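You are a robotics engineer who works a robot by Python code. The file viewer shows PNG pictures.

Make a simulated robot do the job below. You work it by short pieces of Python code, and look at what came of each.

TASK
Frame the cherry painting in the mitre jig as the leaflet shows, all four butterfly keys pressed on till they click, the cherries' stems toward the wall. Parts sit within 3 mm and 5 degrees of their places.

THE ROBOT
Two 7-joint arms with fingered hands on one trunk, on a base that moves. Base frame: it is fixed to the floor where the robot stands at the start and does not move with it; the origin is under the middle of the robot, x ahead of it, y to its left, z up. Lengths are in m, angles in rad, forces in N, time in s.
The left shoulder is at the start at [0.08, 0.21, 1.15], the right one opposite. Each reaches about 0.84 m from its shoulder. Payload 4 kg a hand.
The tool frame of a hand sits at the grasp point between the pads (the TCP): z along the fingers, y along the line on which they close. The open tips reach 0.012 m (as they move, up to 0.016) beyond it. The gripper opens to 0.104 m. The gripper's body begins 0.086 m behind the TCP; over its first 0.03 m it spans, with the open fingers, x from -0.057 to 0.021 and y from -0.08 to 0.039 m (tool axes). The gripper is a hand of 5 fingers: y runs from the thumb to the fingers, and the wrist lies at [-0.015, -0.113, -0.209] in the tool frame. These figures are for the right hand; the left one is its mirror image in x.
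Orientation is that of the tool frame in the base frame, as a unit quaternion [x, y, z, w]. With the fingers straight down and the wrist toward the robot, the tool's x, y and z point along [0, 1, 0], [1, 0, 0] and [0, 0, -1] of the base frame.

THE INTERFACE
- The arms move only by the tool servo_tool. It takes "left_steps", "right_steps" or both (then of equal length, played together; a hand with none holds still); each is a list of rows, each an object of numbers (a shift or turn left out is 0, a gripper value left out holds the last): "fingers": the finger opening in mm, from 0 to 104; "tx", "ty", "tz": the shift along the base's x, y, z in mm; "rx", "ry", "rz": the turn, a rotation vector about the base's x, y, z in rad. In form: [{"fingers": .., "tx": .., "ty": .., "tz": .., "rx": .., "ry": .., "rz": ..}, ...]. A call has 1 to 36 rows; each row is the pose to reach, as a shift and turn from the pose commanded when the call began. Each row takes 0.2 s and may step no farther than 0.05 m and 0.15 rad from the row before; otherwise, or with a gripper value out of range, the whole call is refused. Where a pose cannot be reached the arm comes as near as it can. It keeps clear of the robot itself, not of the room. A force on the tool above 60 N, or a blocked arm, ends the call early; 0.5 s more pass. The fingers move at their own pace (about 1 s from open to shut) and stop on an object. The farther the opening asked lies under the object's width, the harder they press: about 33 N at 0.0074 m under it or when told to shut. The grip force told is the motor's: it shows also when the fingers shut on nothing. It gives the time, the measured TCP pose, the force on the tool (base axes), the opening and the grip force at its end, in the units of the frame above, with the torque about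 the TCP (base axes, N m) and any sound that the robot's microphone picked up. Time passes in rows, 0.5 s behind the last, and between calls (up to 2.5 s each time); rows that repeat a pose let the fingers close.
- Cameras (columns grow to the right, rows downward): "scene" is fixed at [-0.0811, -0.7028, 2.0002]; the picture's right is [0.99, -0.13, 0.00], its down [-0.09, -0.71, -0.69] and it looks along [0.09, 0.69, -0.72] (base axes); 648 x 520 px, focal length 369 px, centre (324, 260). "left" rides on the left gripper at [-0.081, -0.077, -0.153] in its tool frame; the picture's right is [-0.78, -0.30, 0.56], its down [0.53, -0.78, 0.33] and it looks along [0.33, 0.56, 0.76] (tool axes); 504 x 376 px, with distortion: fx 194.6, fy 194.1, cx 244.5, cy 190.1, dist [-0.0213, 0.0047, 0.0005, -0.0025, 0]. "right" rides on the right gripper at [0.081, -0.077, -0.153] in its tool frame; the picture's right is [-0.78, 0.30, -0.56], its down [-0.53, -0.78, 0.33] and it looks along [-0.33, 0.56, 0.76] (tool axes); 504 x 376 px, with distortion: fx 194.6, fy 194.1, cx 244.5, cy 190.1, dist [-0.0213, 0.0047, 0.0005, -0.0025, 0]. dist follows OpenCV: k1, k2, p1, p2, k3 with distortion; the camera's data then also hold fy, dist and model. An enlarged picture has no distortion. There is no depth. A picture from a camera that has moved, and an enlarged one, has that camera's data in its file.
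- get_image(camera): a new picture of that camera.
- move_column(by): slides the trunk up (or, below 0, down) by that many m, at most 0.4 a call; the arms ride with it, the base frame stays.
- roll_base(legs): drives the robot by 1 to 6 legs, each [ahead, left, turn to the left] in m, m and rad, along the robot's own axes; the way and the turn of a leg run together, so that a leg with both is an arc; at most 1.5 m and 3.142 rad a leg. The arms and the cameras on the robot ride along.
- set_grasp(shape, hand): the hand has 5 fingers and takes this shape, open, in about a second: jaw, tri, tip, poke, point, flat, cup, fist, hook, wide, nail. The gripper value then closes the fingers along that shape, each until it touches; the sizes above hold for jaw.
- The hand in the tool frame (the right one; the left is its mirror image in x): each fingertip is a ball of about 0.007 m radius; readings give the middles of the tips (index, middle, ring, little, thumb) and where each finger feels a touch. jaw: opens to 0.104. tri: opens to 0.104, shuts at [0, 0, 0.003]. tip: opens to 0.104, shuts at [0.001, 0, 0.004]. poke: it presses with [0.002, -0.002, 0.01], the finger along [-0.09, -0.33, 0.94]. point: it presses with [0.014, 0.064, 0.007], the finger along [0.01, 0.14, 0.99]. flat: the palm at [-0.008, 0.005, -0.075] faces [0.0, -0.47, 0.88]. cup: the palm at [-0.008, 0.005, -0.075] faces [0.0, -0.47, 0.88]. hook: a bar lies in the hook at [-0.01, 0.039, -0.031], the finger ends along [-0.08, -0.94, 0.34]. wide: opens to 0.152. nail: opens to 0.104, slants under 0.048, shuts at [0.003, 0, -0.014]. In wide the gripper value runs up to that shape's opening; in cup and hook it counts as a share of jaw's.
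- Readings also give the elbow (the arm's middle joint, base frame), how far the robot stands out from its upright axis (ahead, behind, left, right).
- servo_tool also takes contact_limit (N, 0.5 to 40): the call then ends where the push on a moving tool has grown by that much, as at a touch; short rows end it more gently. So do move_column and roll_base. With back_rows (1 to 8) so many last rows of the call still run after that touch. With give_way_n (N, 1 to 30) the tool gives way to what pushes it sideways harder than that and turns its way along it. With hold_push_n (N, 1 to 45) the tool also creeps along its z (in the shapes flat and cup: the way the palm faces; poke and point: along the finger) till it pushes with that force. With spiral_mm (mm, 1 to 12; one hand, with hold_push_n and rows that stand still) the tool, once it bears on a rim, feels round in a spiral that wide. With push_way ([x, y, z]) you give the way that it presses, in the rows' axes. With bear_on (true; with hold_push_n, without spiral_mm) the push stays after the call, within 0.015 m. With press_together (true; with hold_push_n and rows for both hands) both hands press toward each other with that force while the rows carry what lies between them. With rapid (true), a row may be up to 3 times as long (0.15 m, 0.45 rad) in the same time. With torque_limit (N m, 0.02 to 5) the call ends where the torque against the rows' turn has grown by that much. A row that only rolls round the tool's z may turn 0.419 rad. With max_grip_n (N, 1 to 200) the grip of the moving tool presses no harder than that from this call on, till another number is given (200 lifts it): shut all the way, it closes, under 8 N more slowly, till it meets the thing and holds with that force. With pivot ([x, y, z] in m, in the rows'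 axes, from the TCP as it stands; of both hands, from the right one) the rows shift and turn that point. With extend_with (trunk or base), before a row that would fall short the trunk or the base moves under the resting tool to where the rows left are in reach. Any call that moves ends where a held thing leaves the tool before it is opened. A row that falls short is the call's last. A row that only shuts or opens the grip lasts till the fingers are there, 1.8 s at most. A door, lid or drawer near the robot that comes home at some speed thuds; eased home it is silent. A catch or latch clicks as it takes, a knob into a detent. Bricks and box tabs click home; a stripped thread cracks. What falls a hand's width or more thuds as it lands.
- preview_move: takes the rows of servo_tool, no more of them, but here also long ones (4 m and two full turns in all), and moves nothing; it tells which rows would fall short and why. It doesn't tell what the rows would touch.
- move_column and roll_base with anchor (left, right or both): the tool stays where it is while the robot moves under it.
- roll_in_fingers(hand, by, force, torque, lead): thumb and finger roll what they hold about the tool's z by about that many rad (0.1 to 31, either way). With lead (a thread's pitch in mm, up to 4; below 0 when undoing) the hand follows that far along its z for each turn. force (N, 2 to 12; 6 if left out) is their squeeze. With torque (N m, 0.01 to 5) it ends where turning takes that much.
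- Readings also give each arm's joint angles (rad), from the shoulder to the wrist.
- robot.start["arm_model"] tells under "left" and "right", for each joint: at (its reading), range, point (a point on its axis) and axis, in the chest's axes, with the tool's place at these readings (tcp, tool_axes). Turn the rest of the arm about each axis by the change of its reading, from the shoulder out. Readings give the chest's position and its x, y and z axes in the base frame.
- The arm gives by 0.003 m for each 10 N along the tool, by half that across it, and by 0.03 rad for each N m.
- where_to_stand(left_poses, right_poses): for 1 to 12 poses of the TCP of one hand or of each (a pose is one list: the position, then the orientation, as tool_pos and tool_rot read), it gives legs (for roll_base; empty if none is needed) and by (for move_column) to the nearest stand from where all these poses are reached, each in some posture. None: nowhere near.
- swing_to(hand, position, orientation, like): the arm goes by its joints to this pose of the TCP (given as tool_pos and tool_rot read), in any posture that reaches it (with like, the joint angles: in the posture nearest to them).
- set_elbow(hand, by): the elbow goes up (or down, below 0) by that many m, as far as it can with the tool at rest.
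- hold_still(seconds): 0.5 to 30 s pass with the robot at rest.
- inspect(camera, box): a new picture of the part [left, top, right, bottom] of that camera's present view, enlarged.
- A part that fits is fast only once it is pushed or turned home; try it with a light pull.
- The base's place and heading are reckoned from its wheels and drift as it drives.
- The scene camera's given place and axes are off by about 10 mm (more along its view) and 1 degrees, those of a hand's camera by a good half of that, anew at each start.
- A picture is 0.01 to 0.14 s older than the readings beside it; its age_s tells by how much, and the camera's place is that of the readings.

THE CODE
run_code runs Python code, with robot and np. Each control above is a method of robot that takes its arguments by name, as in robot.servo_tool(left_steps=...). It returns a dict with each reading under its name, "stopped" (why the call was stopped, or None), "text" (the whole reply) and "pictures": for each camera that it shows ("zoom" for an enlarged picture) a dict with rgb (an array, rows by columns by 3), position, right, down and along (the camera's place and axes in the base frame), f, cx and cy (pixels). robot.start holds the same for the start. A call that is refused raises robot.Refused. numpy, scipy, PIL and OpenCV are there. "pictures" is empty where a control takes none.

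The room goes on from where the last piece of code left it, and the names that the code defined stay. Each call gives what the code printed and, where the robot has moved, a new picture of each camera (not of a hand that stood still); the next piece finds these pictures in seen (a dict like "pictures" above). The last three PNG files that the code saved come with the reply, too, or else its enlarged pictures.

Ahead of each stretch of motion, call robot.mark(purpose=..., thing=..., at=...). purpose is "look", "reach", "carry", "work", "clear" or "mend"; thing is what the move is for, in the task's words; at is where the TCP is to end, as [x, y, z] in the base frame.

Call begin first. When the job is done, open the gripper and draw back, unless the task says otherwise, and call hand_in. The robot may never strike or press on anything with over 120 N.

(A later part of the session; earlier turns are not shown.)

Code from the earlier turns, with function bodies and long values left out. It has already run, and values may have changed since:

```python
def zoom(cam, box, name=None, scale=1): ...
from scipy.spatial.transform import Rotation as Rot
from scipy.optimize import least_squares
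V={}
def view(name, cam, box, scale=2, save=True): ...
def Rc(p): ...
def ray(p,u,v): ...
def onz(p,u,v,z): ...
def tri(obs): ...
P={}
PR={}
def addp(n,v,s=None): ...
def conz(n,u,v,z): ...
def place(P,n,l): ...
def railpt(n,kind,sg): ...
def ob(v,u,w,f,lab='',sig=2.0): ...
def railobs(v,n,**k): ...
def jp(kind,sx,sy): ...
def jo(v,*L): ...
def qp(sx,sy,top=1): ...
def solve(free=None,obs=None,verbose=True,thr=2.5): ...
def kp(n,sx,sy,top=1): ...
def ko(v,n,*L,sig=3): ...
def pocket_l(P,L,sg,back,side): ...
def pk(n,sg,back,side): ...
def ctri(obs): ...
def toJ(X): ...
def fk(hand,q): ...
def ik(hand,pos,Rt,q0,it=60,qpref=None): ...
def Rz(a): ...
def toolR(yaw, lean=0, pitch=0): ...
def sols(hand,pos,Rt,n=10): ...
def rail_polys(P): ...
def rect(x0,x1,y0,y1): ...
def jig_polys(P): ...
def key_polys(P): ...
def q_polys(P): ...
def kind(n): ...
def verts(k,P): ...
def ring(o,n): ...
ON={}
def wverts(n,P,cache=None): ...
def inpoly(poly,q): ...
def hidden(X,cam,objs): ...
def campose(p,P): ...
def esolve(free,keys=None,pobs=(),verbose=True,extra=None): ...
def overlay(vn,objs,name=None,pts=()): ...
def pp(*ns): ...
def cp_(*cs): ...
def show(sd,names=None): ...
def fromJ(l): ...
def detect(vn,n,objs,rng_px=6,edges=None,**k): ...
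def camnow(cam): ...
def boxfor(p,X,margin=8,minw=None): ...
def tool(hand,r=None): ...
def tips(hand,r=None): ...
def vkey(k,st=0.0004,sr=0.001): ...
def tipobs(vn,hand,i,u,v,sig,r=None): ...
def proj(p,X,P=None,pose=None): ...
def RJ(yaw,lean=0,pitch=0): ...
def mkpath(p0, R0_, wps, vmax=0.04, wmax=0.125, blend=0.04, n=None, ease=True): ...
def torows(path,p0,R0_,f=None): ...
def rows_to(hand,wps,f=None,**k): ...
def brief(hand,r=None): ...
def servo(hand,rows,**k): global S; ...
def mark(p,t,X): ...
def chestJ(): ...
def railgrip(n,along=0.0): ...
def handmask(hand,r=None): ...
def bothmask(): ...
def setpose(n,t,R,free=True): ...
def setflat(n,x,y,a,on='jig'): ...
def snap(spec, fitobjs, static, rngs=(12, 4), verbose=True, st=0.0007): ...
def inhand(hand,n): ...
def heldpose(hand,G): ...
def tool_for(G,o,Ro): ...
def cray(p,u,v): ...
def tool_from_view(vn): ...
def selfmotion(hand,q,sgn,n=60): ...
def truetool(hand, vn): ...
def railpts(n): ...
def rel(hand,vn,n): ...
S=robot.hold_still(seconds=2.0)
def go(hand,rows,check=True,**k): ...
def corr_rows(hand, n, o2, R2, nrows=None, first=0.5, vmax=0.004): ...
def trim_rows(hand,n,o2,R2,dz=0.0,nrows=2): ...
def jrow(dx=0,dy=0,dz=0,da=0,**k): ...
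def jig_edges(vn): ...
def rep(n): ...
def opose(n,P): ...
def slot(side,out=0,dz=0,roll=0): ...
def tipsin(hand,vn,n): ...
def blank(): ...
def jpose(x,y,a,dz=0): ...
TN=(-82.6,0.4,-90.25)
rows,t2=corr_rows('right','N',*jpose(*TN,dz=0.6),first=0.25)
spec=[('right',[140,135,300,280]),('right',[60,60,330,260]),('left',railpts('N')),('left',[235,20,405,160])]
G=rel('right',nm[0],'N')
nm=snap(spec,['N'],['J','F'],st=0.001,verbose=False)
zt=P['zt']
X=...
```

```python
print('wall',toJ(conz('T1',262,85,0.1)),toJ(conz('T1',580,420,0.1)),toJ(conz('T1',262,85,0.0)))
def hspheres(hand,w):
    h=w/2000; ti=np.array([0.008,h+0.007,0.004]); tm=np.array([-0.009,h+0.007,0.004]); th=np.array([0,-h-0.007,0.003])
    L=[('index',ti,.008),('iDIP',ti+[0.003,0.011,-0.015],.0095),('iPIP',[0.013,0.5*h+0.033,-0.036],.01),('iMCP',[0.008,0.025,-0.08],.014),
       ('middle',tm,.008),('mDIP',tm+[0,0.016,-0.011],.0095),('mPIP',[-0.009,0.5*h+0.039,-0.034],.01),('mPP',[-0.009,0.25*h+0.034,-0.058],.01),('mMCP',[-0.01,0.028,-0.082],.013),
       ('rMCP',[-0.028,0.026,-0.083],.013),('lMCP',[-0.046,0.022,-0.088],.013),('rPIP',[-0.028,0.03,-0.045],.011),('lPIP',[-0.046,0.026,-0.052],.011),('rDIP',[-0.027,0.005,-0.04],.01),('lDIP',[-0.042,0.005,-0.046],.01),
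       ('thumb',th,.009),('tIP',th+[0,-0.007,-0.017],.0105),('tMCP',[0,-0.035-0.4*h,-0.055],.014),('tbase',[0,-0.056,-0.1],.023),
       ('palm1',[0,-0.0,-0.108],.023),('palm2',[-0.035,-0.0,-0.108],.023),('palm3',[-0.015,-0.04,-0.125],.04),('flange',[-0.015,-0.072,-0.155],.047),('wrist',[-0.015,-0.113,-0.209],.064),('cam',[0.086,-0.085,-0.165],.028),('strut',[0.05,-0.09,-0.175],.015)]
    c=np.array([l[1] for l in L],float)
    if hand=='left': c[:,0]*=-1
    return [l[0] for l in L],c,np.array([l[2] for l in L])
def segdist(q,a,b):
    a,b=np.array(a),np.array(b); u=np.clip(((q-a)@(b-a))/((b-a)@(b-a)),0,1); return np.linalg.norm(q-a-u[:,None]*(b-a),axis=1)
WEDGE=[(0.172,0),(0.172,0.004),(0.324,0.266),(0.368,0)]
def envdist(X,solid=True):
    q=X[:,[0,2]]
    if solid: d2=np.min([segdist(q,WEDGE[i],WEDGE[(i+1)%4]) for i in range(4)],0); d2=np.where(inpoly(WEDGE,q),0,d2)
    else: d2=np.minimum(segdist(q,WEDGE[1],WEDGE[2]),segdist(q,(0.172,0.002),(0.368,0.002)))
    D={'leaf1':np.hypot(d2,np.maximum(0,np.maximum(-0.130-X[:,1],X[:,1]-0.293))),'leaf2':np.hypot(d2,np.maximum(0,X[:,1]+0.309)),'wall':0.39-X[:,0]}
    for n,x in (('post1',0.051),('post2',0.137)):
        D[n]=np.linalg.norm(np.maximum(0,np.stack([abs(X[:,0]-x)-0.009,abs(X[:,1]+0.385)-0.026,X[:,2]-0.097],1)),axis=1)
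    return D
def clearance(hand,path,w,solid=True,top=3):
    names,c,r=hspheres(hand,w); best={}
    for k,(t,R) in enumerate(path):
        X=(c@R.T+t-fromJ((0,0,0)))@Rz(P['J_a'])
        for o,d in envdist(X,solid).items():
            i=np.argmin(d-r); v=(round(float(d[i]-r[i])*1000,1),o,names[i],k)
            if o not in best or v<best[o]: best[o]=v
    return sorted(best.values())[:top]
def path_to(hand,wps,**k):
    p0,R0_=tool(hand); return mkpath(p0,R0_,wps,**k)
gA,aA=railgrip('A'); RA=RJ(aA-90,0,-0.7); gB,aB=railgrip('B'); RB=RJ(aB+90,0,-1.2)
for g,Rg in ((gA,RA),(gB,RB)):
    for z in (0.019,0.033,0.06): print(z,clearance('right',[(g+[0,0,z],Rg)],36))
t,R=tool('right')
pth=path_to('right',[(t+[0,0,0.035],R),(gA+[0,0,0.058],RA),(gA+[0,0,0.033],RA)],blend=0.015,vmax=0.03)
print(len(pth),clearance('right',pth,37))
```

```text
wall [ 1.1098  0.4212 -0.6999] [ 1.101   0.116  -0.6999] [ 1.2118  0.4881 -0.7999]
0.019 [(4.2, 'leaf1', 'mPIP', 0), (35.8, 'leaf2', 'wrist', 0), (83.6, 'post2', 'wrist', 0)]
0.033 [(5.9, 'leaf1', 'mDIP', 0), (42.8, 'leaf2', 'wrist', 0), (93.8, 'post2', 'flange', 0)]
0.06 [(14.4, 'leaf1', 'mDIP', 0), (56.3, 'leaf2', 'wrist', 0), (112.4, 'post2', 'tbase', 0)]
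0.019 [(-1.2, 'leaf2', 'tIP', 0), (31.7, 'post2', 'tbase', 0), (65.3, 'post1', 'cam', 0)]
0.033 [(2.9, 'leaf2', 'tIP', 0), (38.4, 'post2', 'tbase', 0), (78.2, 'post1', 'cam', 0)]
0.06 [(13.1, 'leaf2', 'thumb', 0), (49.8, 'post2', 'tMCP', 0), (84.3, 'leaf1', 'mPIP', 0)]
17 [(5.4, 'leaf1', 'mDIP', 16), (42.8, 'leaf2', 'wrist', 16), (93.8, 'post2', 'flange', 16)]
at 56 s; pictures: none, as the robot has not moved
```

```python
gA,aA=railgrip('A',0.005); RA=RJ(aA-90,0,-0.7); t,R=tool('right')
mark('clear','second frame rail',t+[0,0,0.03])
pth=path_to('right',[(t+[0,0,0.035],R),(gA+[0,0,0.058],RA),(gA+[0,0,0.033],RA)],blend=0.015,vmax=0.03); print(clearance('right',pth,36))
servo('right',[dict(fingers=35)])
mark('reach','third frame rail',gA+[0,0,0.02])
r=go('right',torows(pth,t,R))
setflat('N',P['N_x'],P['N_y'],P['N_a']); setflat('A2',P['A_x'],P['A_y'],P['A_a'],'table')
nm=snap([('right',[160,135,310,280]),('right',[100,10,350,200]),('left',railpts('A2')),('left',[235,20,405,160]),('scene',wverts('J',P))],['A2','N','F'],['J','B','K1'],st=0.001,rngs=(8,4))
print(tipsin('right',nm[0],'A2')); overlay(nm[0],['A2','J'],'T1'); overlay(nm[3],['F','N','J'],'T2')
```

```text
[(7.8, 'leaf1', 'mDIP', 16), (47.1, 'leaf2', 'wrist', 16), (92.5, 'post2', 'flange', 16)]
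right stop: None | J [-0.0675 -0.0001  0.0322] yaw -0.95 z [ 0.013  0.003 -1.   ] F [-0.1, 0.5, 1.5] M [-0.01, -0.01, -0.04] w 0.0336 gf 0.0 t 57.8
    right_fingertips: [[0.0085, 0.022, 0.0038], [-0.0086, 0.0233, 0.0038], [-0.0254, -0.0042, -0.0658], [-0.0365, -0.0067, -0.0714], [0.0004, -0.0242, 0.0034]]
    right_touch: [[0.0134, 0.0226, 0.0121], [-0.0127, 0.0212, 0.0123], -, -, [0.0037, -0.0281, 0.0122]]
    right_joint angles: [-0.908, -0.044, -0.206, 1.646, -0.616, -1.332, 1.199]
    right_elbow: [0.3056, -0.0487, 1.0081]
    right joints allow a turn about the tool's z of: [2.443, -4.363]
right stop: None | J [ 0.1697 -0.1859  0.0316] yaw 87.40 z [-0.01   0.017 -1.   ] F [-0.4, 0.9, -0.3] M [0.0, 0.01, 0.0] w 0.0358 gf 0.1 t 61.8
    right_fingertips: [[0.0086, 0.0245, 0.004], [-0.0092, 0.024, 0.0037], [-0.0248, -0.0072, -0.0565], [-0.0371, -0.0082, -0.0626], [-0.0014, -0.0255, 0.0033]]
    right_joint angles: [-0.03, 0.733, 0.351, 0.695, 0.417, -1.534, -1.787]
    right_elbow: [0.4957, 0.0304, 1.0711]
    right joints allow a turn about the tool's z of: [3.491, -0.524]
edges {'R121a:A2': (10, 0.1), 'R121a:B': (2, 0.1), 'R121a:K1': (10, 0.2), 'R121b:A2': (4, 0.3), 'R121b:N': (2, 0.3), 'R121b:F': (15, 0.4), 'R121b:J': (8, 0.3), 'R121b:K1': (10, 0.3), 'L121c:A2': (13, 0.2), 'L121c:F': (7, 0.2), 'L121c:J': (5, 0.2), 'L121c:B': (5, 0.3), 'L121c:K1': (6, 0.3), 'L121d:A2': (7, 0.3), 'L121d:N': (15, 0.3), 'L121d:F': (13, 0.1), 'L121d:J': (14, 0.5), 'L121d:B': (2, 0.2), 'L121d:K1': (6, 0.3), 'S121e:A2': (7, 0.2), 'S121e:N': (14, 0.3), 'S121e:F': (1, 0.3), 'S121e:J': (9, 0.9), 'S121e:K1': (2, 2.4)}
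A2 J(mm) [ 176.56 -169.78    0.  ] ang 177.56 tilt [0. 0.] sd [0.12, 0.12, 1.73]
N J(mm) [-82.37   0.07  12.2 ] ang -90.29 tilt [0. 0.] sd [0.11, 0.15, 1.69]
F J(mm) [82.16 -0.15 12.2 ] ang 89.43 tilt [0. 0.] sd [0.15, 0.14, 1.83]
vl121 [ 0.01 -0.17  0.61  1.27  1.16 -0.56]
vr121 [ 0.07  0.57  0.69 -0.12  1.42 -0.35]
[[ 0.0144 -0.0066  0.0299]
 [-0.0034 -0.006   0.0301]
 [ 0.0046  0.0435  0.0299]]
at 62 s; pictures: scene, right, T1.png, T2.png
```

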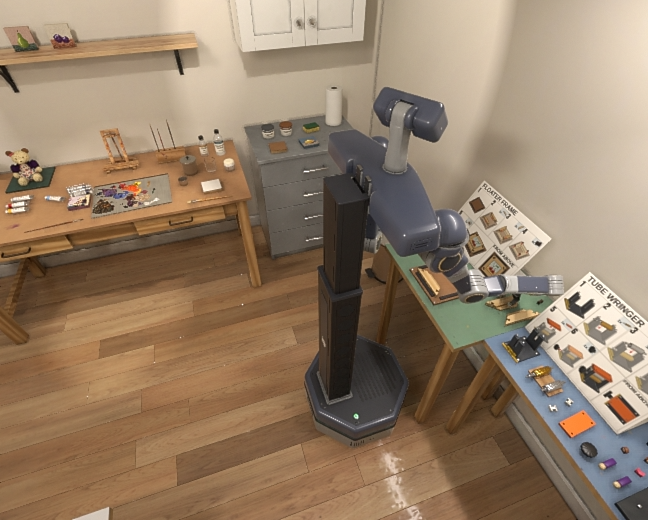

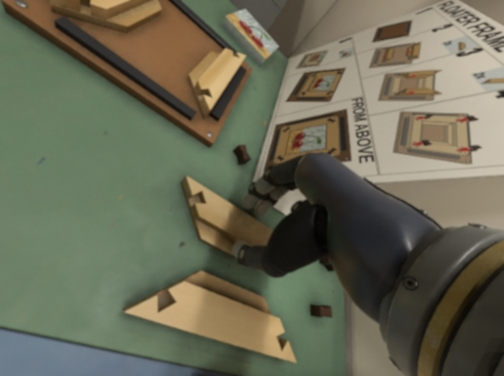

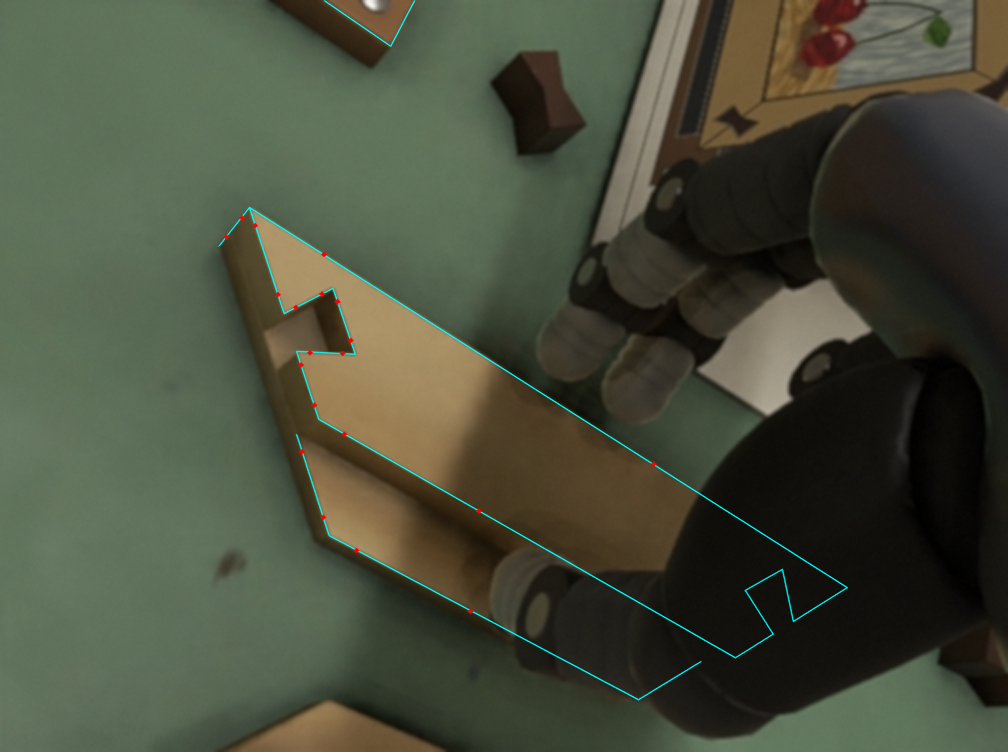

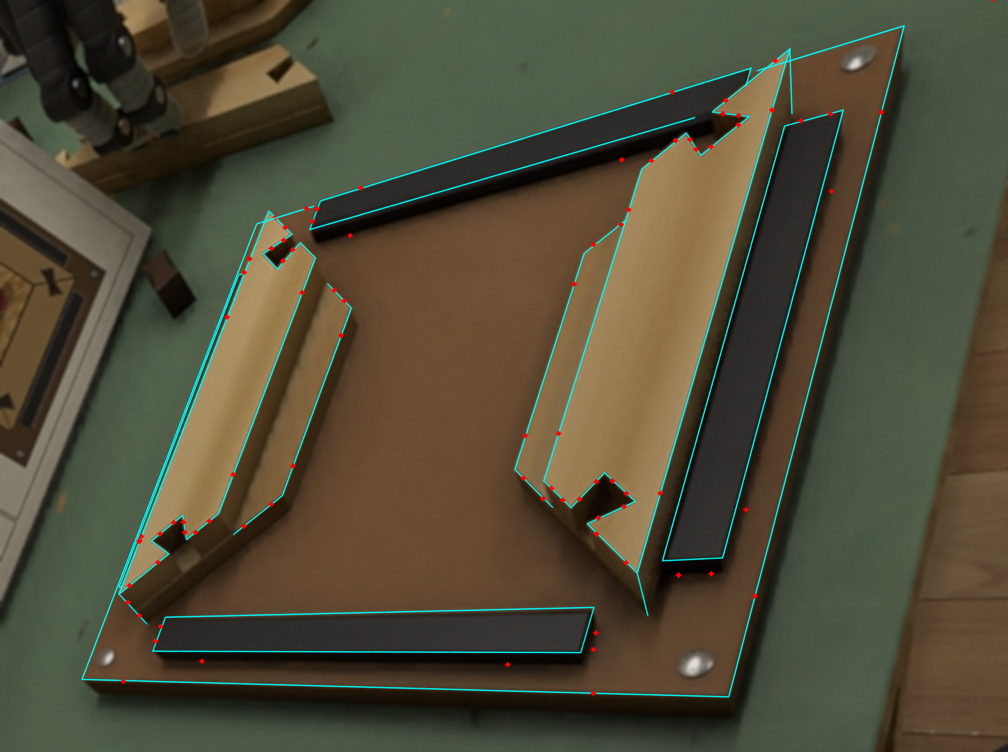

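```python
rows=[jrow(0,1.8,-1),jrow(0,3.2,-4),jrow(0,3.2,-9),jrow(0,3.2,-12.5),jrow(0,3.2,-14.3)]
servo('right',rows,contact_limit=4)
specA=[('right',[160,135,310,280]),('right',[100,10,350,200]),('right',[110,255,310,370]),('left',railpts('A2')),('left',[235,20,405,160])]
nm=snap(specA,['A2'],['J','B','K1','N','F'],st=0.001,rngs=(8,4),verbose=False)
print(tipsin('right',nm[0],'A2')); blank()
```

```text
right stop: None | J [ 0.1705 -0.1821  0.02  ] yaw 87.40 z [-0.008  0.015 -1.   ] F [-0.4, -0.3, 2.2] M [-0.09, -0.01, -0.02] w 0.0363 gf 0.1 t 63.2
    right_fingertips: [[0.0086, 0.0245, 0.004], [-0.0092, 0.024, 0.0037], [-0.0248, -0.0072, -0.0565], [-0.0371, -0.0082, -0.0626], [-0.0001, -0.0248, 0.003]]
    right_touch: [-, -, -, -, [0.0034, -0.0294, 0.0116]]
    right_joint angles: [-0.028, 0.742, 0.347, 0.637, 0.415, -1.487, -1.805]
    right_elbow: [0.4988, 0.0322, 1.0755]
    right joints allow a turn about the tool's z of: [3.491, -0.349]
A2 J(mm) [ 176.6 -169.8    0. ] ang 177.54 tilt [0. 0.] sd [0.1, 0.1, 1.87]
vl122 [-0.14 -0.29  0.57  1.43  0.89 -0.48]
vr122 [ 0.06 -0.81  0.27  0.23  0.49  0.98]
[[ 0.0136 -0.0107  0.0173]
 [-0.0042 -0.0101  0.0174]
 [ 0.0051  0.0387  0.0176]]
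at 63 s; pictures: scene, right, T1.png
```

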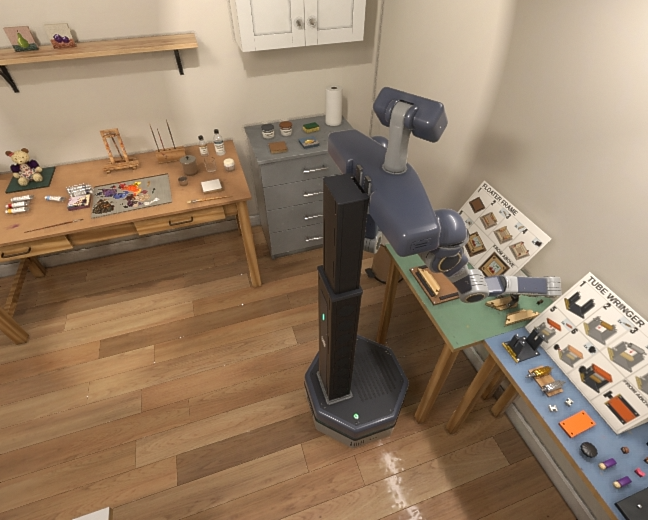

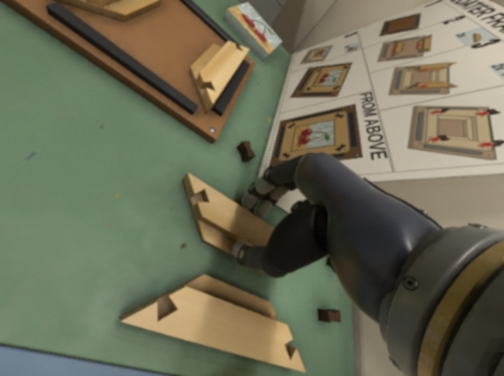

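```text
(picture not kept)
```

```python
servo('right',[dict(tz=0.8),dict(tz=0.8,fingers=0)],max_grip_n=6)
ok=S['right_grip_width']<0.030
if ok:
    G=inhand('right','A2'); tp,Rp=tool_for(G,*slot('left',dz=0.02))
    mark('carry','third frame rail to the left side of the jig',tp)
    servo('right',[dict(tz=1),dict(tz=3),dict(tz=6),dict(tz=8)])
    setpose('Lr',*heldpose('right',G))
    nm=snap(specA,['Lr'],['J','B','K1','N','F'],st=0.001,rngs=(12,4),verbose=False)
    print(tipsin('right',nm[0],'Lr')); G=rel('right',nm[0],'Lr'); overlay(nm[0],['Lr'],'T1')
```

```text
right stop: None | J [ 0.1709 -0.1826  0.0202] yaw 87.40 z [-0.006  0.013 -1.   ] F [-0.2, -0.7, 3.2] M [-0.11, -0.01, 0.01] w 0.0266 gf 6.2 t 64.7
    right_fingertips: [[0.0079, 0.0204, 0.0046], [-0.0089, 0.0198, 0.0039], [-0.0251, -0.0067, -0.0587], [-0.0361, -0.0079, -0.0647], [0.0001, -0.0224, 0.003]]
    right_touch: [[0.0077, 0.0141, 0.0046], [-0.0088, 0.0137, 0.0035], -, -, [0.002, -0.019, 0.0067]]
    right_joint angles: [-0.026, 0.744, 0.347, 0.635, 0.415, -1.487, -1.806]
    right_elbow: [0.4988, 0.0322, 1.0755]
    right joints allow a turn about the tool's z of: [3.491, -0.349]
right stop: None | J [ 0.1695 -0.1817  0.0274] yaw 87.51 z [-0.006  0.017 -1.   ] F [0.4, 0.6, -0.2] M [-0.03, -0.01, 0.01] w 0.0267 gf 6.4 t 65.8
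    right_fingertips: [[0.0083, 0.0188, 0.0041], [-0.0089, 0.0198, 0.0039], [-0.0248, -0.0054, -0.0649], [-0.0376, -0.0058, -0.0694], [0.0001, -0.0224, 0.003]]
    right_touch: [[0.0075, 0.014, 0.0036], [-0.0094, 0.014, 0.0035], -, -, [0.0004, -0.0177, 0.0042]]
    right_joint angles: [-0.033, 0.737, 0.347, 0.67, 0.419, -1.511, -1.791]
    right_elbow: [0.4956, 0.0308, 1.0699]
    right joints allow a turn about the tool's z of: [3.491, -0.349]
Lr J(mm) [ 175.99 -169.4     6.25] ang 177.25 tilt [-0.03 -0.14] sd [0.11, 0.15, 1.93, 0.13, 5.54, 1.53]
vl123 [-0.07 -0.22  0.59  1.21  0.97 -0.65]
vr123 [ 0.46  0.92  0.1  -0.34  1.5  -1.19]
[[ 0.0134 -0.0046  0.0174]
 [-0.0038 -0.0056  0.0175]
 [ 0.0051  0.0366  0.0179]]
at 66 s; pictures: scene, right, T1.png
```

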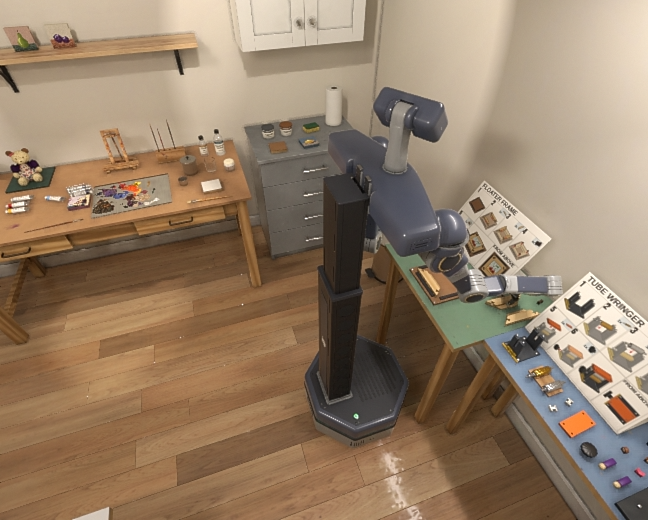

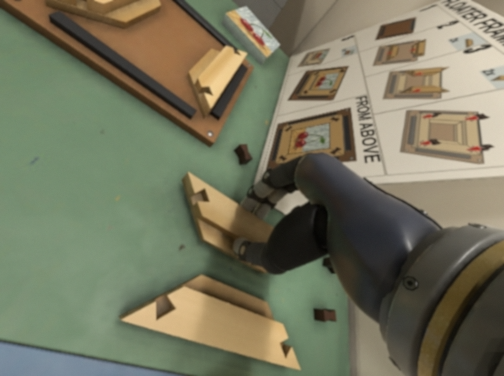

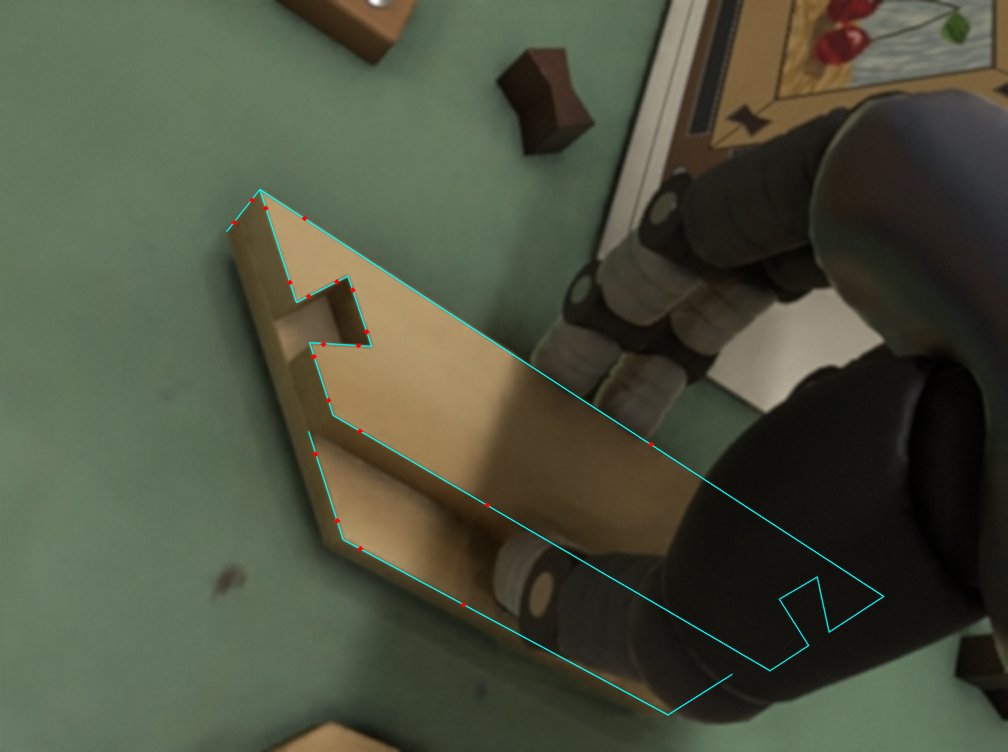

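```python
def mouth(n,sg,Q=None):
    Q=Q or P; t,R=opose(n,Q); l=np.array([sg*Q['L']/2,0,Q['H']])+Q['Pc']*np.array([-sg,1,0])/2**.5
    return t+R@l,R@np.array([sg,-1,0])/2**.5,R@np.array([sg,1,0])/2**.5   # point, along the mitre outward, face normal
def corner(a,b,Q=None):
    # a's +x end meets b's -x end (counter-clockwise order)
    pa,ea,na=mouth(a,1,Q); pb,eb,nb=mouth(b,-1,Q); e=(ea+eb)/2; nn=(na-nb)/2
    return (pb-pa)@e*1000,(pb-pa)@nn*1000,(pa+pb)/2,np.arctan2(nn[1],nn[0])
def best_side(side,before,after,gap=None):
    o,Ro=slot(side); a0=np.arctan2(Ro[1,0],Ro[0,0]); ON['X']='jig'
    def f(x):
        Q=dict(P); Q.update(X_x=o[0]+x[0]/1000,X_y=o[1]+x[1]/1000,X_a=a0+x[2]/80)
        s1,g1,_,_=corner(before,'X',Q); s2,g2,_,_=corner('X',after,Q); return np.array([s1,s2,g1,g2])
    s=least_squares(lambda x:np.r_[f(x)[:2],0.5*(f(x)[2]-f(x)[3]),2*np.minimum(0,f(x)[2:]-0.1)],np.zeros(3)); x=s.x
    o2=o+np.r_[x[:2]/1000,0]; print(side,'target',(toJ(o2)*1000).round(2),round(np.degrees(a0+x[2]/80-P['J_a']),2),'shears,gaps',f(x).round(2))
    return o2,Rz(a0+x[2]/80)
oL,RL=best_side('left','F','N'); oR,RR=best_side('right','N','F')
tp,Rp=tool_for(G,oL-RL[:,1]*0.005+[0,0,0.010],RL); t,R=tool('right')
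w1=fromJ((0.065,-0.15,0.062)); w0=fromJ((0.15,-0.183,0.05))
pth=path_to('right',[(w0,R),(w1,Rp),(tp+[0,0,0.02],Rp),(tp,Rp)],blend=0.012,vmax=0.022,wmax=0.1); print(len(pth),clearance('right',pth,28))
for p_,R_ in pth:
    X=(verts('rail',P)@(R_@G[1]).T+p_+R_@G[0]-fromJ((0,0,0)))@Rz(P['J_a']); print(toJ(p_).round(3),round(X[:,2].min(),3),round(envdist(X)['leaf1'].min(),3),end=' | ')
mark('carry','third frame rail to the left side of the jig',tp)
r=go('right',torows(pth,t,R))
if r:
    setpose('Lr',*heldpose('right',G))
    spec=[('right',[140,135,300,280]),('right',[60,120,330,376]),('left',railpts('Lr')),('left',[235,20,405,160])]
    nm=snap(spec,['Lr'],['J','F','N'],st=0.001)
    print(tipsin('right',nm[0],'Lr')); G=rel('right',nm[0],'Lr')
    overlay(nm[1],['F','N','J','Lr'],'T1'); overlay(nm[3],['F','N','J','Lr'],'T2')
```

```text
left target [ 0.37 82.43 12.2 ] -179.98 shears,gaps [0.   0.   0.35 0.35]
right target [ -0.58 -82.32  12.2 ] 0.02 shears,gaps [ 0.15 -0.15  0.06  0.06]
20 [(11.8, 'leaf1', 'mDIP', 0), (50.5, 'leaf2', 'wrist', 0), (91.9, 'post2', 'flange', 0)]
[ 0.165 -0.182  0.032] 0.011 0.042 | [ 0.153 -0.182  0.045] 0.024 0.042 | [ 0.136 -0.178  0.052] 0.031 0.037 | [ 0.117 -0.17   0.055] 0.033 0.028 | [ 0.098 -0.163  0.057] 0.036 0.021 | [ 0.079 -0.156  0.06 ] 0.039 0.025 | [ 0.064 -0.145  0.062] 0.041 0.036 | [ 0.058 -0.126  0.062] 0.041 0.042 | [ 0.051 -0.107  0.062] 0.041 0.047 | [ 0.045 -0.087  0.062] 0.041 0.053 | [ 0.039 -0.068  0.063] 0.041 0.058 | [ 0.033 -0.048  0.063] 0.041 0.063 | [ 0.027 -0.029  0.063] 0.042 0.069 | [ 0.021 -0.009  0.063] 0.042 0.074 | [0.015 0.01  0.063] 0.042 0.079 | [0.009 0.03  0.063] 0.042 0.085 | [0.003 0.049 0.063] 0.042 0.09 | [-0.003  0.067  0.062] 0.041 0.095 | [-0.005  0.073  0.05 ] 0.029 0.093 | [-0.005  0.073  0.043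] 0.022 0.091 | right stop: None | J [-0.0042  0.0747  0.0437] yaw 89.93 z [-0.009  0.015 -1.   ] F [0.6, -0.1, -0.4] M [0.0, -0.01, -0.01] w 0.0267 gf 5.9 t 70.3
    right_fingertips: [[0.0083, 0.0188, 0.0041], [-0.0089, 0.0198, 0.0039], [-0.0259, -0.003, -0.066], [-0.0366, -0.0051, -0.0717], [0.0001, -0.0224, 0.003]]
    right_touch: [[0.0085, 0.0144, 0.004], [-0.0092, 0.0141, 0.0039], -, -, [0.0005, -0.0164, 0.0021]]
    right_joint angles: [-0.719, 0.328, 0.175, 1.293, 0.52, -1.286, -1.086]
    right_elbow: [0.3597, 0.0446, 1.0214]
    right joints allow a turn about the tool's z of: [3.491, -1.745]
edges {'R124a:Lr': (10, 0.1), 'R124a:J': (3, 0.5), 'R124a:N': (10, 0.5), 'R124b:Lr': (10, 0.2), 'R124b:J': (5, 0.6), 'R124b:F': (3, 0.3), 'R124b:N': (12, 0.1), 'L124c:Lr': (11, 0.2), 'L124c:J': (5, 0.9), 'L124c:F': (2, 0.3), 'L124c:N': (9, 0.3), 'L124d:Lr': (12, 0.3), 'L124d:J': (10, 0.4), 'L124d:F': (2, 0.1), 'L124d:N': (14, 0.2)}
Lr J(mm) [ 2.07 86.75 22.89] ang 179.75 tilt [ 0.35 -0.38] sd [0.1, 0.12, 1.59, 0.16, 3.87, 1.97]
vl124 [ 0.07 -0.37  0.27  1.06  0.79 -0.58]
vr124 [ 0.02  1.05 -0.77 -0.37 -2.83  0.53]
[[ 0.0135 -0.0045  0.0179]
 [-0.0037 -0.0055  0.0181]
 [ 0.0052  0.0367  0.0183]]
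at 70 s; pictures: scene, right, T1.png, T2.png
```

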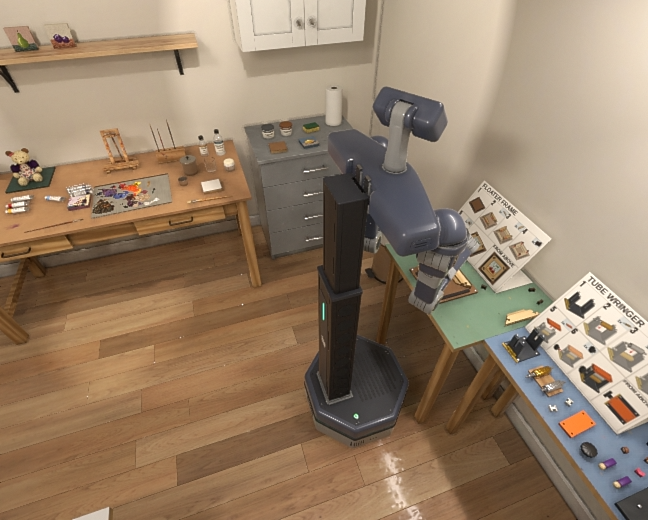

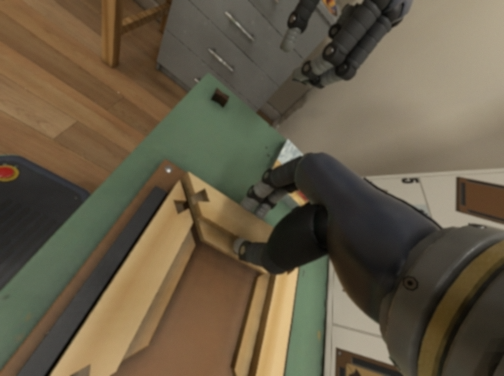

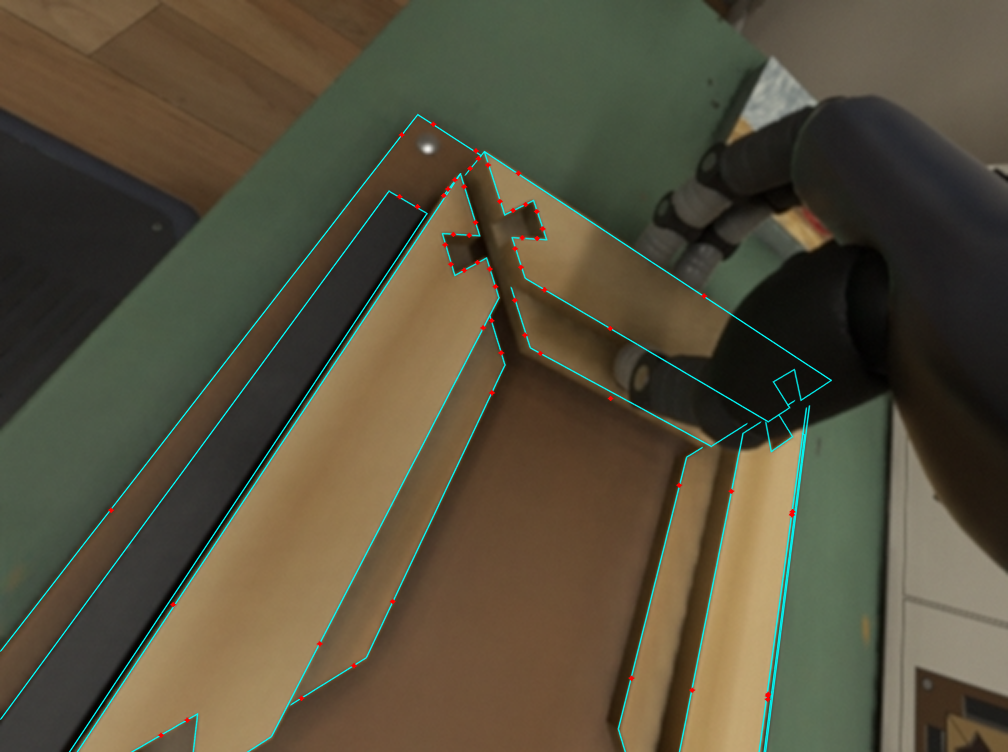

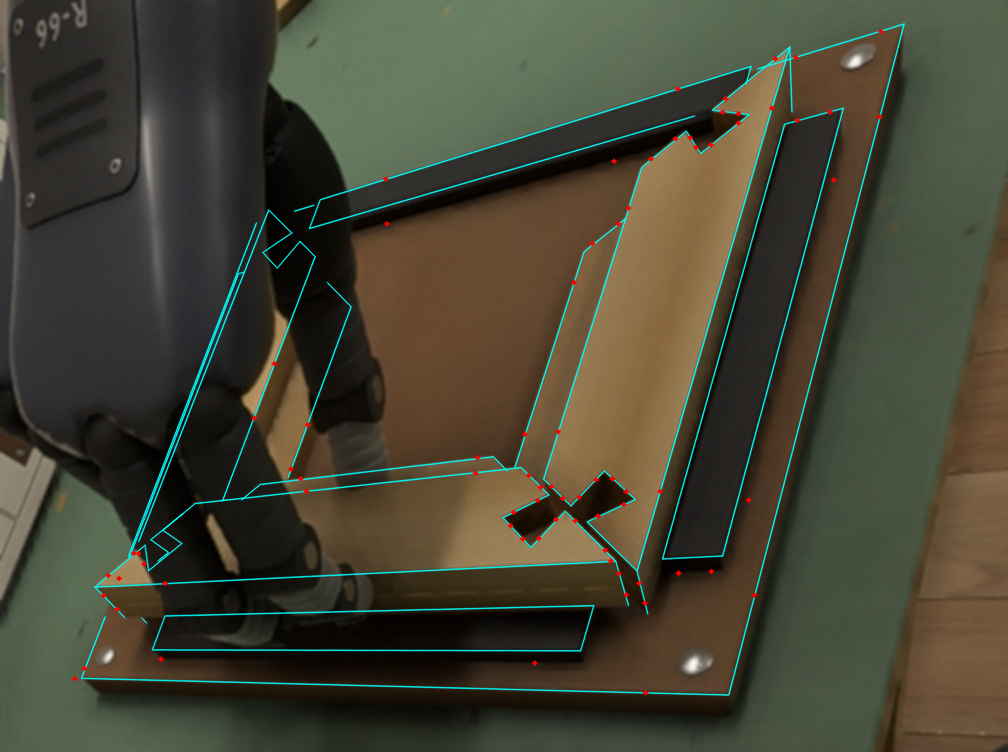

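```python
rows,t2=corr_rows('right','Lr',oL-RL[:,1]*0.0004+[0,0,0.0008],RL,first=0.2,vmax=0.003)
servo('right',rows,contact_limit=5)
setpose('Lr',*heldpose('right',G))
nm=snap(spec,['Lr','N'],['J','F'],st=0.001,verbose=False); G=rel('right',nm[0],'Lr')
print(corner('F','Lr')[:2],corner('Lr','N')[:2]); overlay(nm[0],['F','N','J','Lr'],'T1')
```

```text
right stop: stopped in row 7 (right hand): the force on the tool changed by as much as was asked; the commanded pose now lies on the row's line, as far along as the tool got | J [-0.0063  0.069   0.038 ] yaw 90.52 z [ 0.001  0.014 -1.   ] F [0.2, -0.2, -0.6] M [-0.02, -0.05, -0.03] w 0.0277 gf 6.3 t 72.2
    right_fingertips: [[0.0083, 0.0188, 0.0041], [-0.0088, 0.0187, 0.0026], [-0.0259, -0.003, -0.066], [-0.0366, -0.0051, -0.0717], [-0.0012, -0.0217, 0.0029]]
    right_touch: [[0.0085, 0.015, 0.004], [-0.0087, 0.0136, 0.0026], -, -, [-0.0014, -0.0174, 0.0032]]
    right_joint angles: [-0.716, 0.307, 0.173, 1.299, 0.531, -1.269, -1.11]
    right_elbow: [0.3538, 0.0394, 1.0167]
    right joints allow a turn about the tool's z of: [3.665, -1.745]
    stopped in row 7 (right hand): the force on the tool changed by as much as was asked; the commanded pose now lies on the row's line, as far along as the tool got
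Lr J(mm) [ 1.18 82.4  17.38] ang -179.37 tilt [0.41 3.76] sd [0.15, 0.14, 1.74, 0.17, 4.1, 2.15]
N J(mm) [-82.5   -0.17  12.2 ] ang -89.94 tilt [0. 0.] sd [0.12, 0.13, 1.34]
vl125 [ 0.04 -0.4   0.11  1.11  0.28 -0.27]
vr125 [-0.39  0.48 -0.62 -1.3  -1.69  1.29]
(np.float64(0.4902871946927576), np.float64(0.9302652788300139)) (np.float64(0.6694579887487729), np.float64(0.3346663855154859))
at 72 s; pictures: scene, right, T1.png
```

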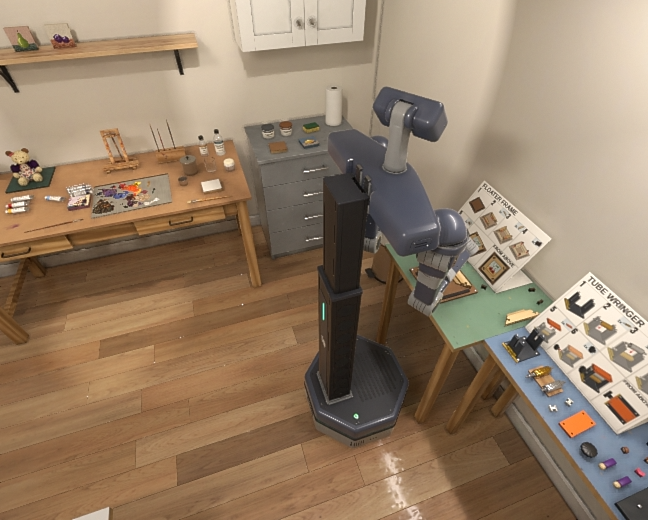

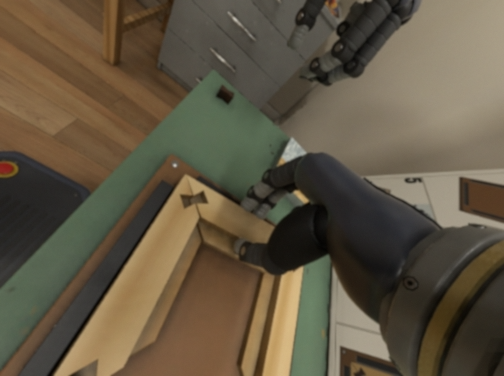

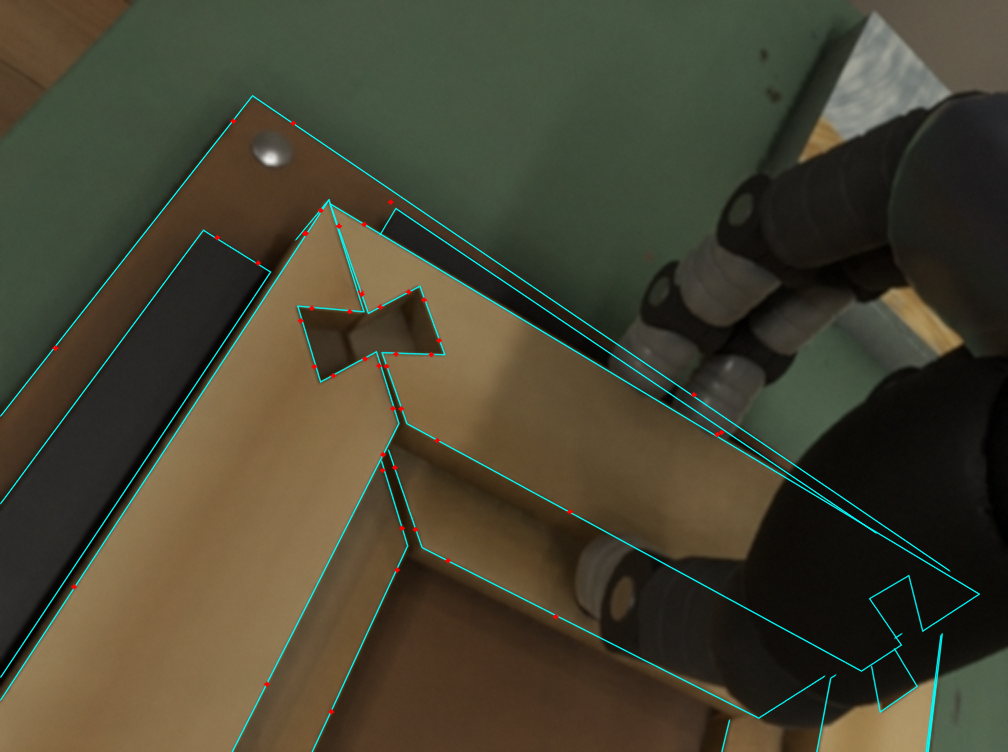

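```python
o2,R2=jpose(0.0,83.3,180.0)
rows=trim_rows('right','Lr',o2,R2,dz=0.0,nrows=3); print(rows[-1])
servo('right',rows)
nm=snap(spec,['Lr','N'],['J','F'],st=0.001,verbose=False,rngs=(16,8,4)); G=rel('right',nm[0],'Lr')
print(corner('F','Lr')[:2],corner('Lr','N')[:2]); overlay(nm[3],['F','N','J','Lr'],'T1')
```

```text
{'tx': -1.5019023212579086, 'ty': 0.6980187414922789, 'tz': 1.1102230246251565e-13, 'rx': 2.9671581413920914e-18, 'ry': 6.080151253127489e-19, 'rz': -0.011024919748582622}
right stop: None | J [-0.0075  0.0681  0.0377] yaw 89.71 z [ 0.002  0.016 -1.   ] F [0.2, -0.4, -1.1] M [0.02, -0.02, -0.01] w 0.0273 gf 5.7 t 72.9
    right_fingertips: [[0.0083, 0.0188, 0.0041], [-0.0088, 0.0187, 0.0026], [-0.0259, -0.003, -0.066], [-0.0366, -0.0051, -0.0717], [-0.0012, -0.0217, 0.0029]]
    right_touch: [[0.0075, 0.0142, 0.0043], [-0.0087, 0.014, 0.0034], -, -, [-0.0009, -0.0158, 0.0032]]
    right_joint angles: [-0.719, 0.302, 0.173, 1.306, 0.527, -1.265, -1.098]
    right_elbow: [0.3542, 0.04, 1.0166]
    right joints allow a turn about the tool's z of: [3.491, -1.92]
Lr J(mm) [ 0.12 82.44 17.46] ang -179.58 tilt [0.21 2.17] sd [0.14, 0.13, 1.61, 0.17, 4.07, 2.19]
N J(mm) [-82.55  -0.33  12.2 ] ang -89.94 tilt [0. 0.] sd [0.11, 0.13, 1.33]
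vl126 [ 0.06 -0.29  0.16  0.9   0.33 -0.61]
vr126 [ 0.92  0.7   0.09 -1.24 -1.53  0.32]
(np.float64(-0.15727714560436493), np.float64(1.236958849762701)) (np.float64(-0.047494751478701594), np.float64(0.17589963699445868))
at 73 s; pictures: scene, T1.png
```

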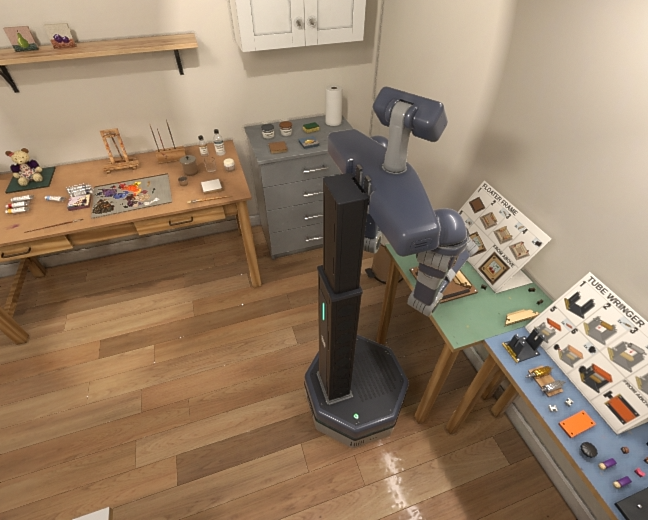

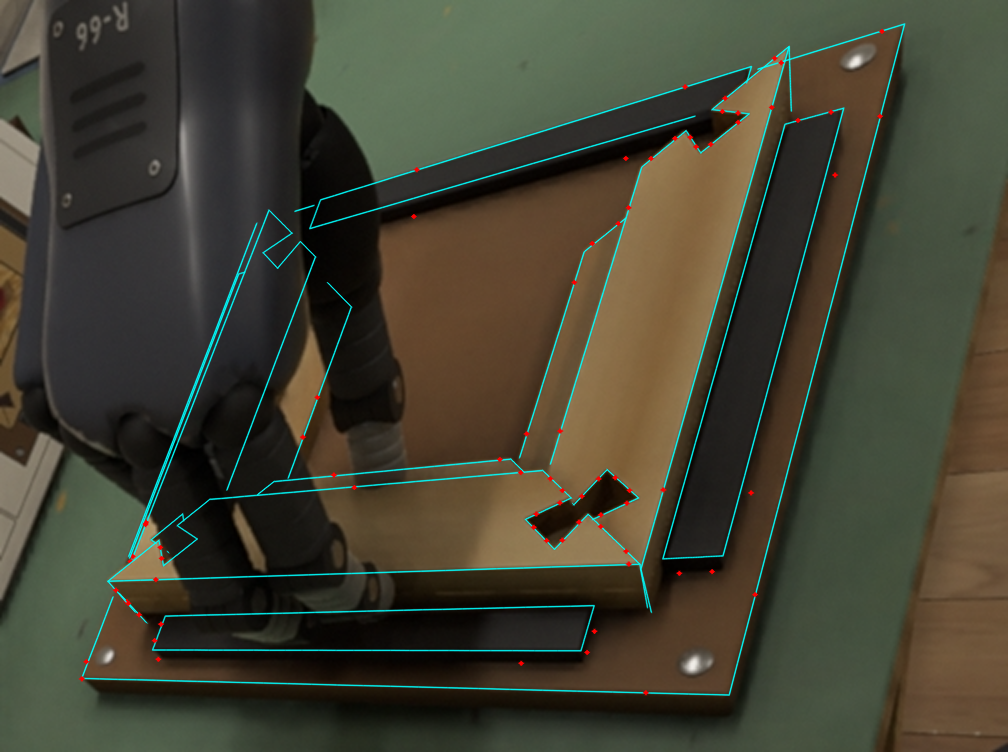

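```python
o2,R2=jpose(0.3,82.6,180.2,dz=-0.2); R2=R2@Rot.from_rotvec([0,np.radians(0.5),0]).as_matrix()
rows,t2=corr_rows('right','Lr',o2,R2,first=0.5,vmax=0.002); print(rows[-1])
servo('right',rows,contact_limit=5)
setpose('Lr',*heldpose('right',G))
nm=snap(spec,['Lr','N'],['J','F'],st=0.001,verbose=False,rngs=(16,8,4)); G=rel('right',nm[0],'Lr')
print(corner('F','Lr')[:2],corner('Lr','N')[:2]); overlay(nm[0],['F','N','J','Lr'],'T1')
```

```text
{'tx': 0.677373605549425, 'ty': 0.2610408504372108, 'tz': -5.293604109449346, 'rx': -0.002405590833355932, 'ry': 0.029352957325734234, 'rz': -0.003881830911162025}
right stop: None | J [-0.0057  0.0698  0.0334] yaw 89.35 z [-0.026  0.023 -0.999] F [0.3, -0.6, -0.1] M [-0.01, 0.0, 0.01] w 0.0262 gf 5.8 t 74.1
    right_fingertips: [[0.0083, 0.0188, 0.0041], [-0.0088, 0.0187, 0.0026], [-0.0259, -0.003, -0.066], [-0.0366, -0.0051, -0.0717], [-0.0012, -0.0217, 0.0029]]
    right_touch: [[0.0078, 0.0136, 0.0039], [-0.009, 0.0127, 0.0026], -, -, [-0.0007, -0.0171, 0.0026]]
    right_joint angles: [-0.71, 0.316, 0.18, 1.271, 0.543, -1.265, -1.101]
    right_elbow: [0.3589, 0.0413, 1.0168]
    right joints allow a turn about the tool's z of: [3.491, -1.571]
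Lr J(mm) [ 0.03 83.06 13.1 ] ang 179.99 tilt [-0.92  0.2 ] sd [0.14, 0.13, 1.72, 0.17, 4.26, 2.2]
N J(mm) [-82.55  -0.31  12.2 ] ang -89.95 tilt [0. 0.] sd [0.11, 0.12, 1.31]
vr127 [-1.    1.01  0.68 -1.02 -0.95  0.14]
vl127 [ 0.15 -0.27  0.19  0.74  0.64 -0.83]
(np.float64(-0.08713749036477055), np.float64(0.861165458955181)) (np.float64(-0.3662158799447039), np.float64(0.9193761134891617))
at 74 s; pictures: scene, right, T1.png
```

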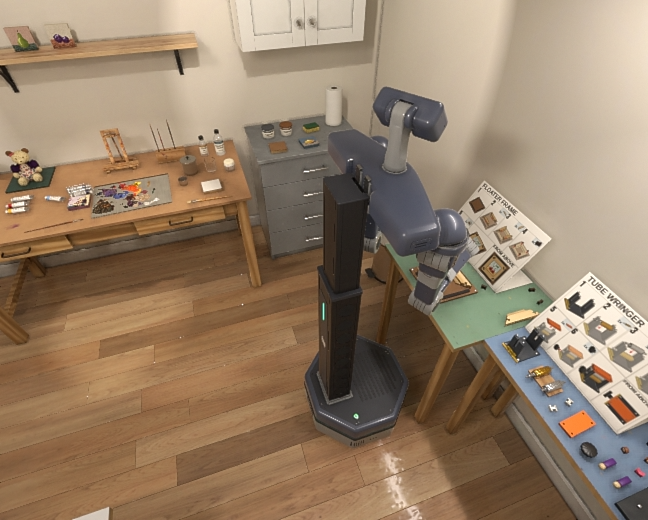

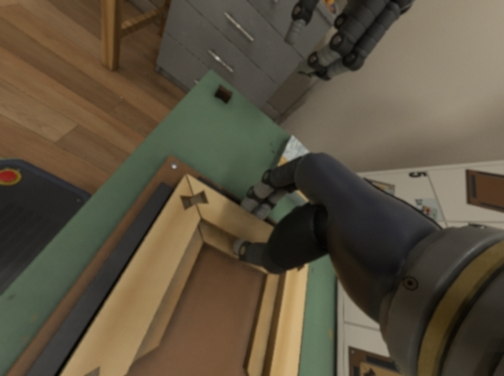

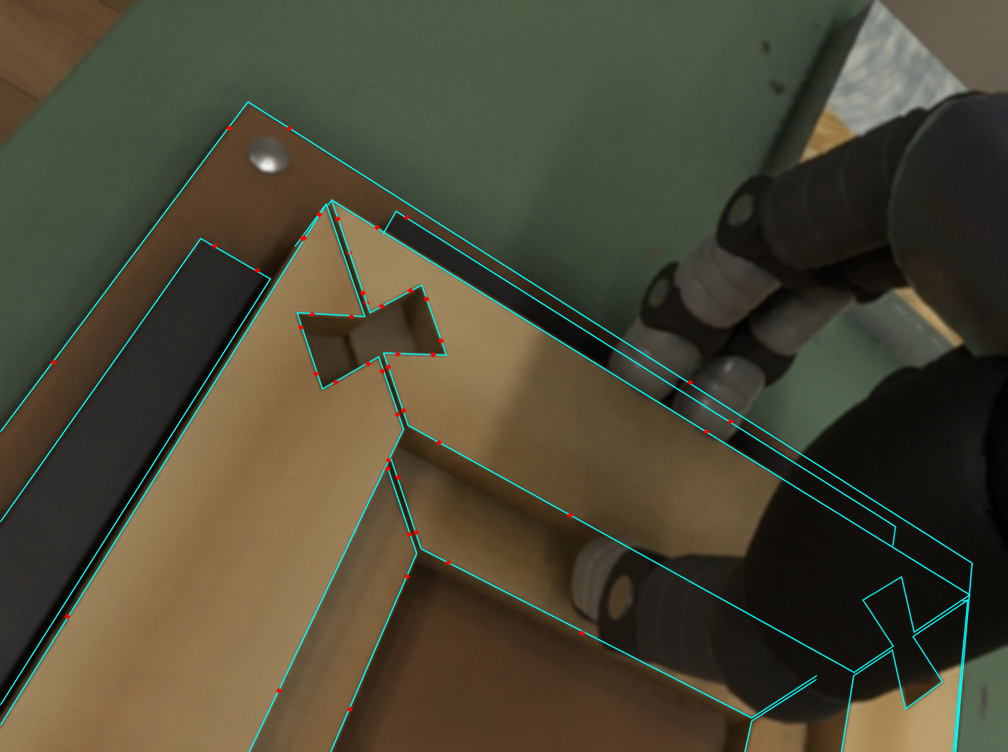

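```python
servo('right',[jrow(0,-0.3,-0.4),jrow(0,-0.6,-0.8)])
nm=snap(spec,['Lr','N'],['J','F'],st=0.001,verbose=False,rngs=(8,4))
print(corner('F','Lr')[:2],corner('Lr','N')[:2]); blank()
```

```text
right stop: None | J [-0.0057  0.0699  0.033 ] yaw 89.35 z [-0.024  0.021 -0.999] F [0.1, 0.0, 3.8] M [-0.13, 0.02, 0.02] w 0.0262 gf 6.0 t 74.7
    right_fingertips: [[0.0083, 0.0188, 0.0041], [-0.0088, 0.0187, 0.0026], [-0.0259, -0.003, -0.066], [-0.0366, -0.0051, -0.0717], [-0.0012, -0.0217, 0.0029]]
    right_touch: [[0.008, 0.013, 0.0041], [-0.0082, 0.0141, 0.0036], -, -, [0.0003, -0.021, 0.0065]]
    right_joint angles: [-0.71, 0.316, 0.178, 1.269, 0.543, -1.264, -1.101]
    right_elbow: [0.3589, 0.0413, 1.0168]
    right joints allow a turn about the tool's z of: [3.491, -1.571]
Lr J(mm) [ 0.03 83.11 12.74] ang 179.99 tilt [-0.52  0.29] sd [0.14, 0.13, 1.74, 0.18, 4.47, 2.29]
N J(mm) [-82.54  -0.34  12.2 ] ang -89.92 tilt [0. 0.] sd [0.11, 0.12, 1.3]
vr128 [-0.94  1.05  0.7  -1.3  -0.75  0.18]
vl128 [ 0.1  -0.31  0.15  0.64  0.86 -0.39]
(np.float64(0.015199543981857043), np.float64(1.008168224394469)) (np.float64(-0.5121676979775317), np.float64(1.047588413744449))
at 75 s; pictures: scene, T1.png
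```

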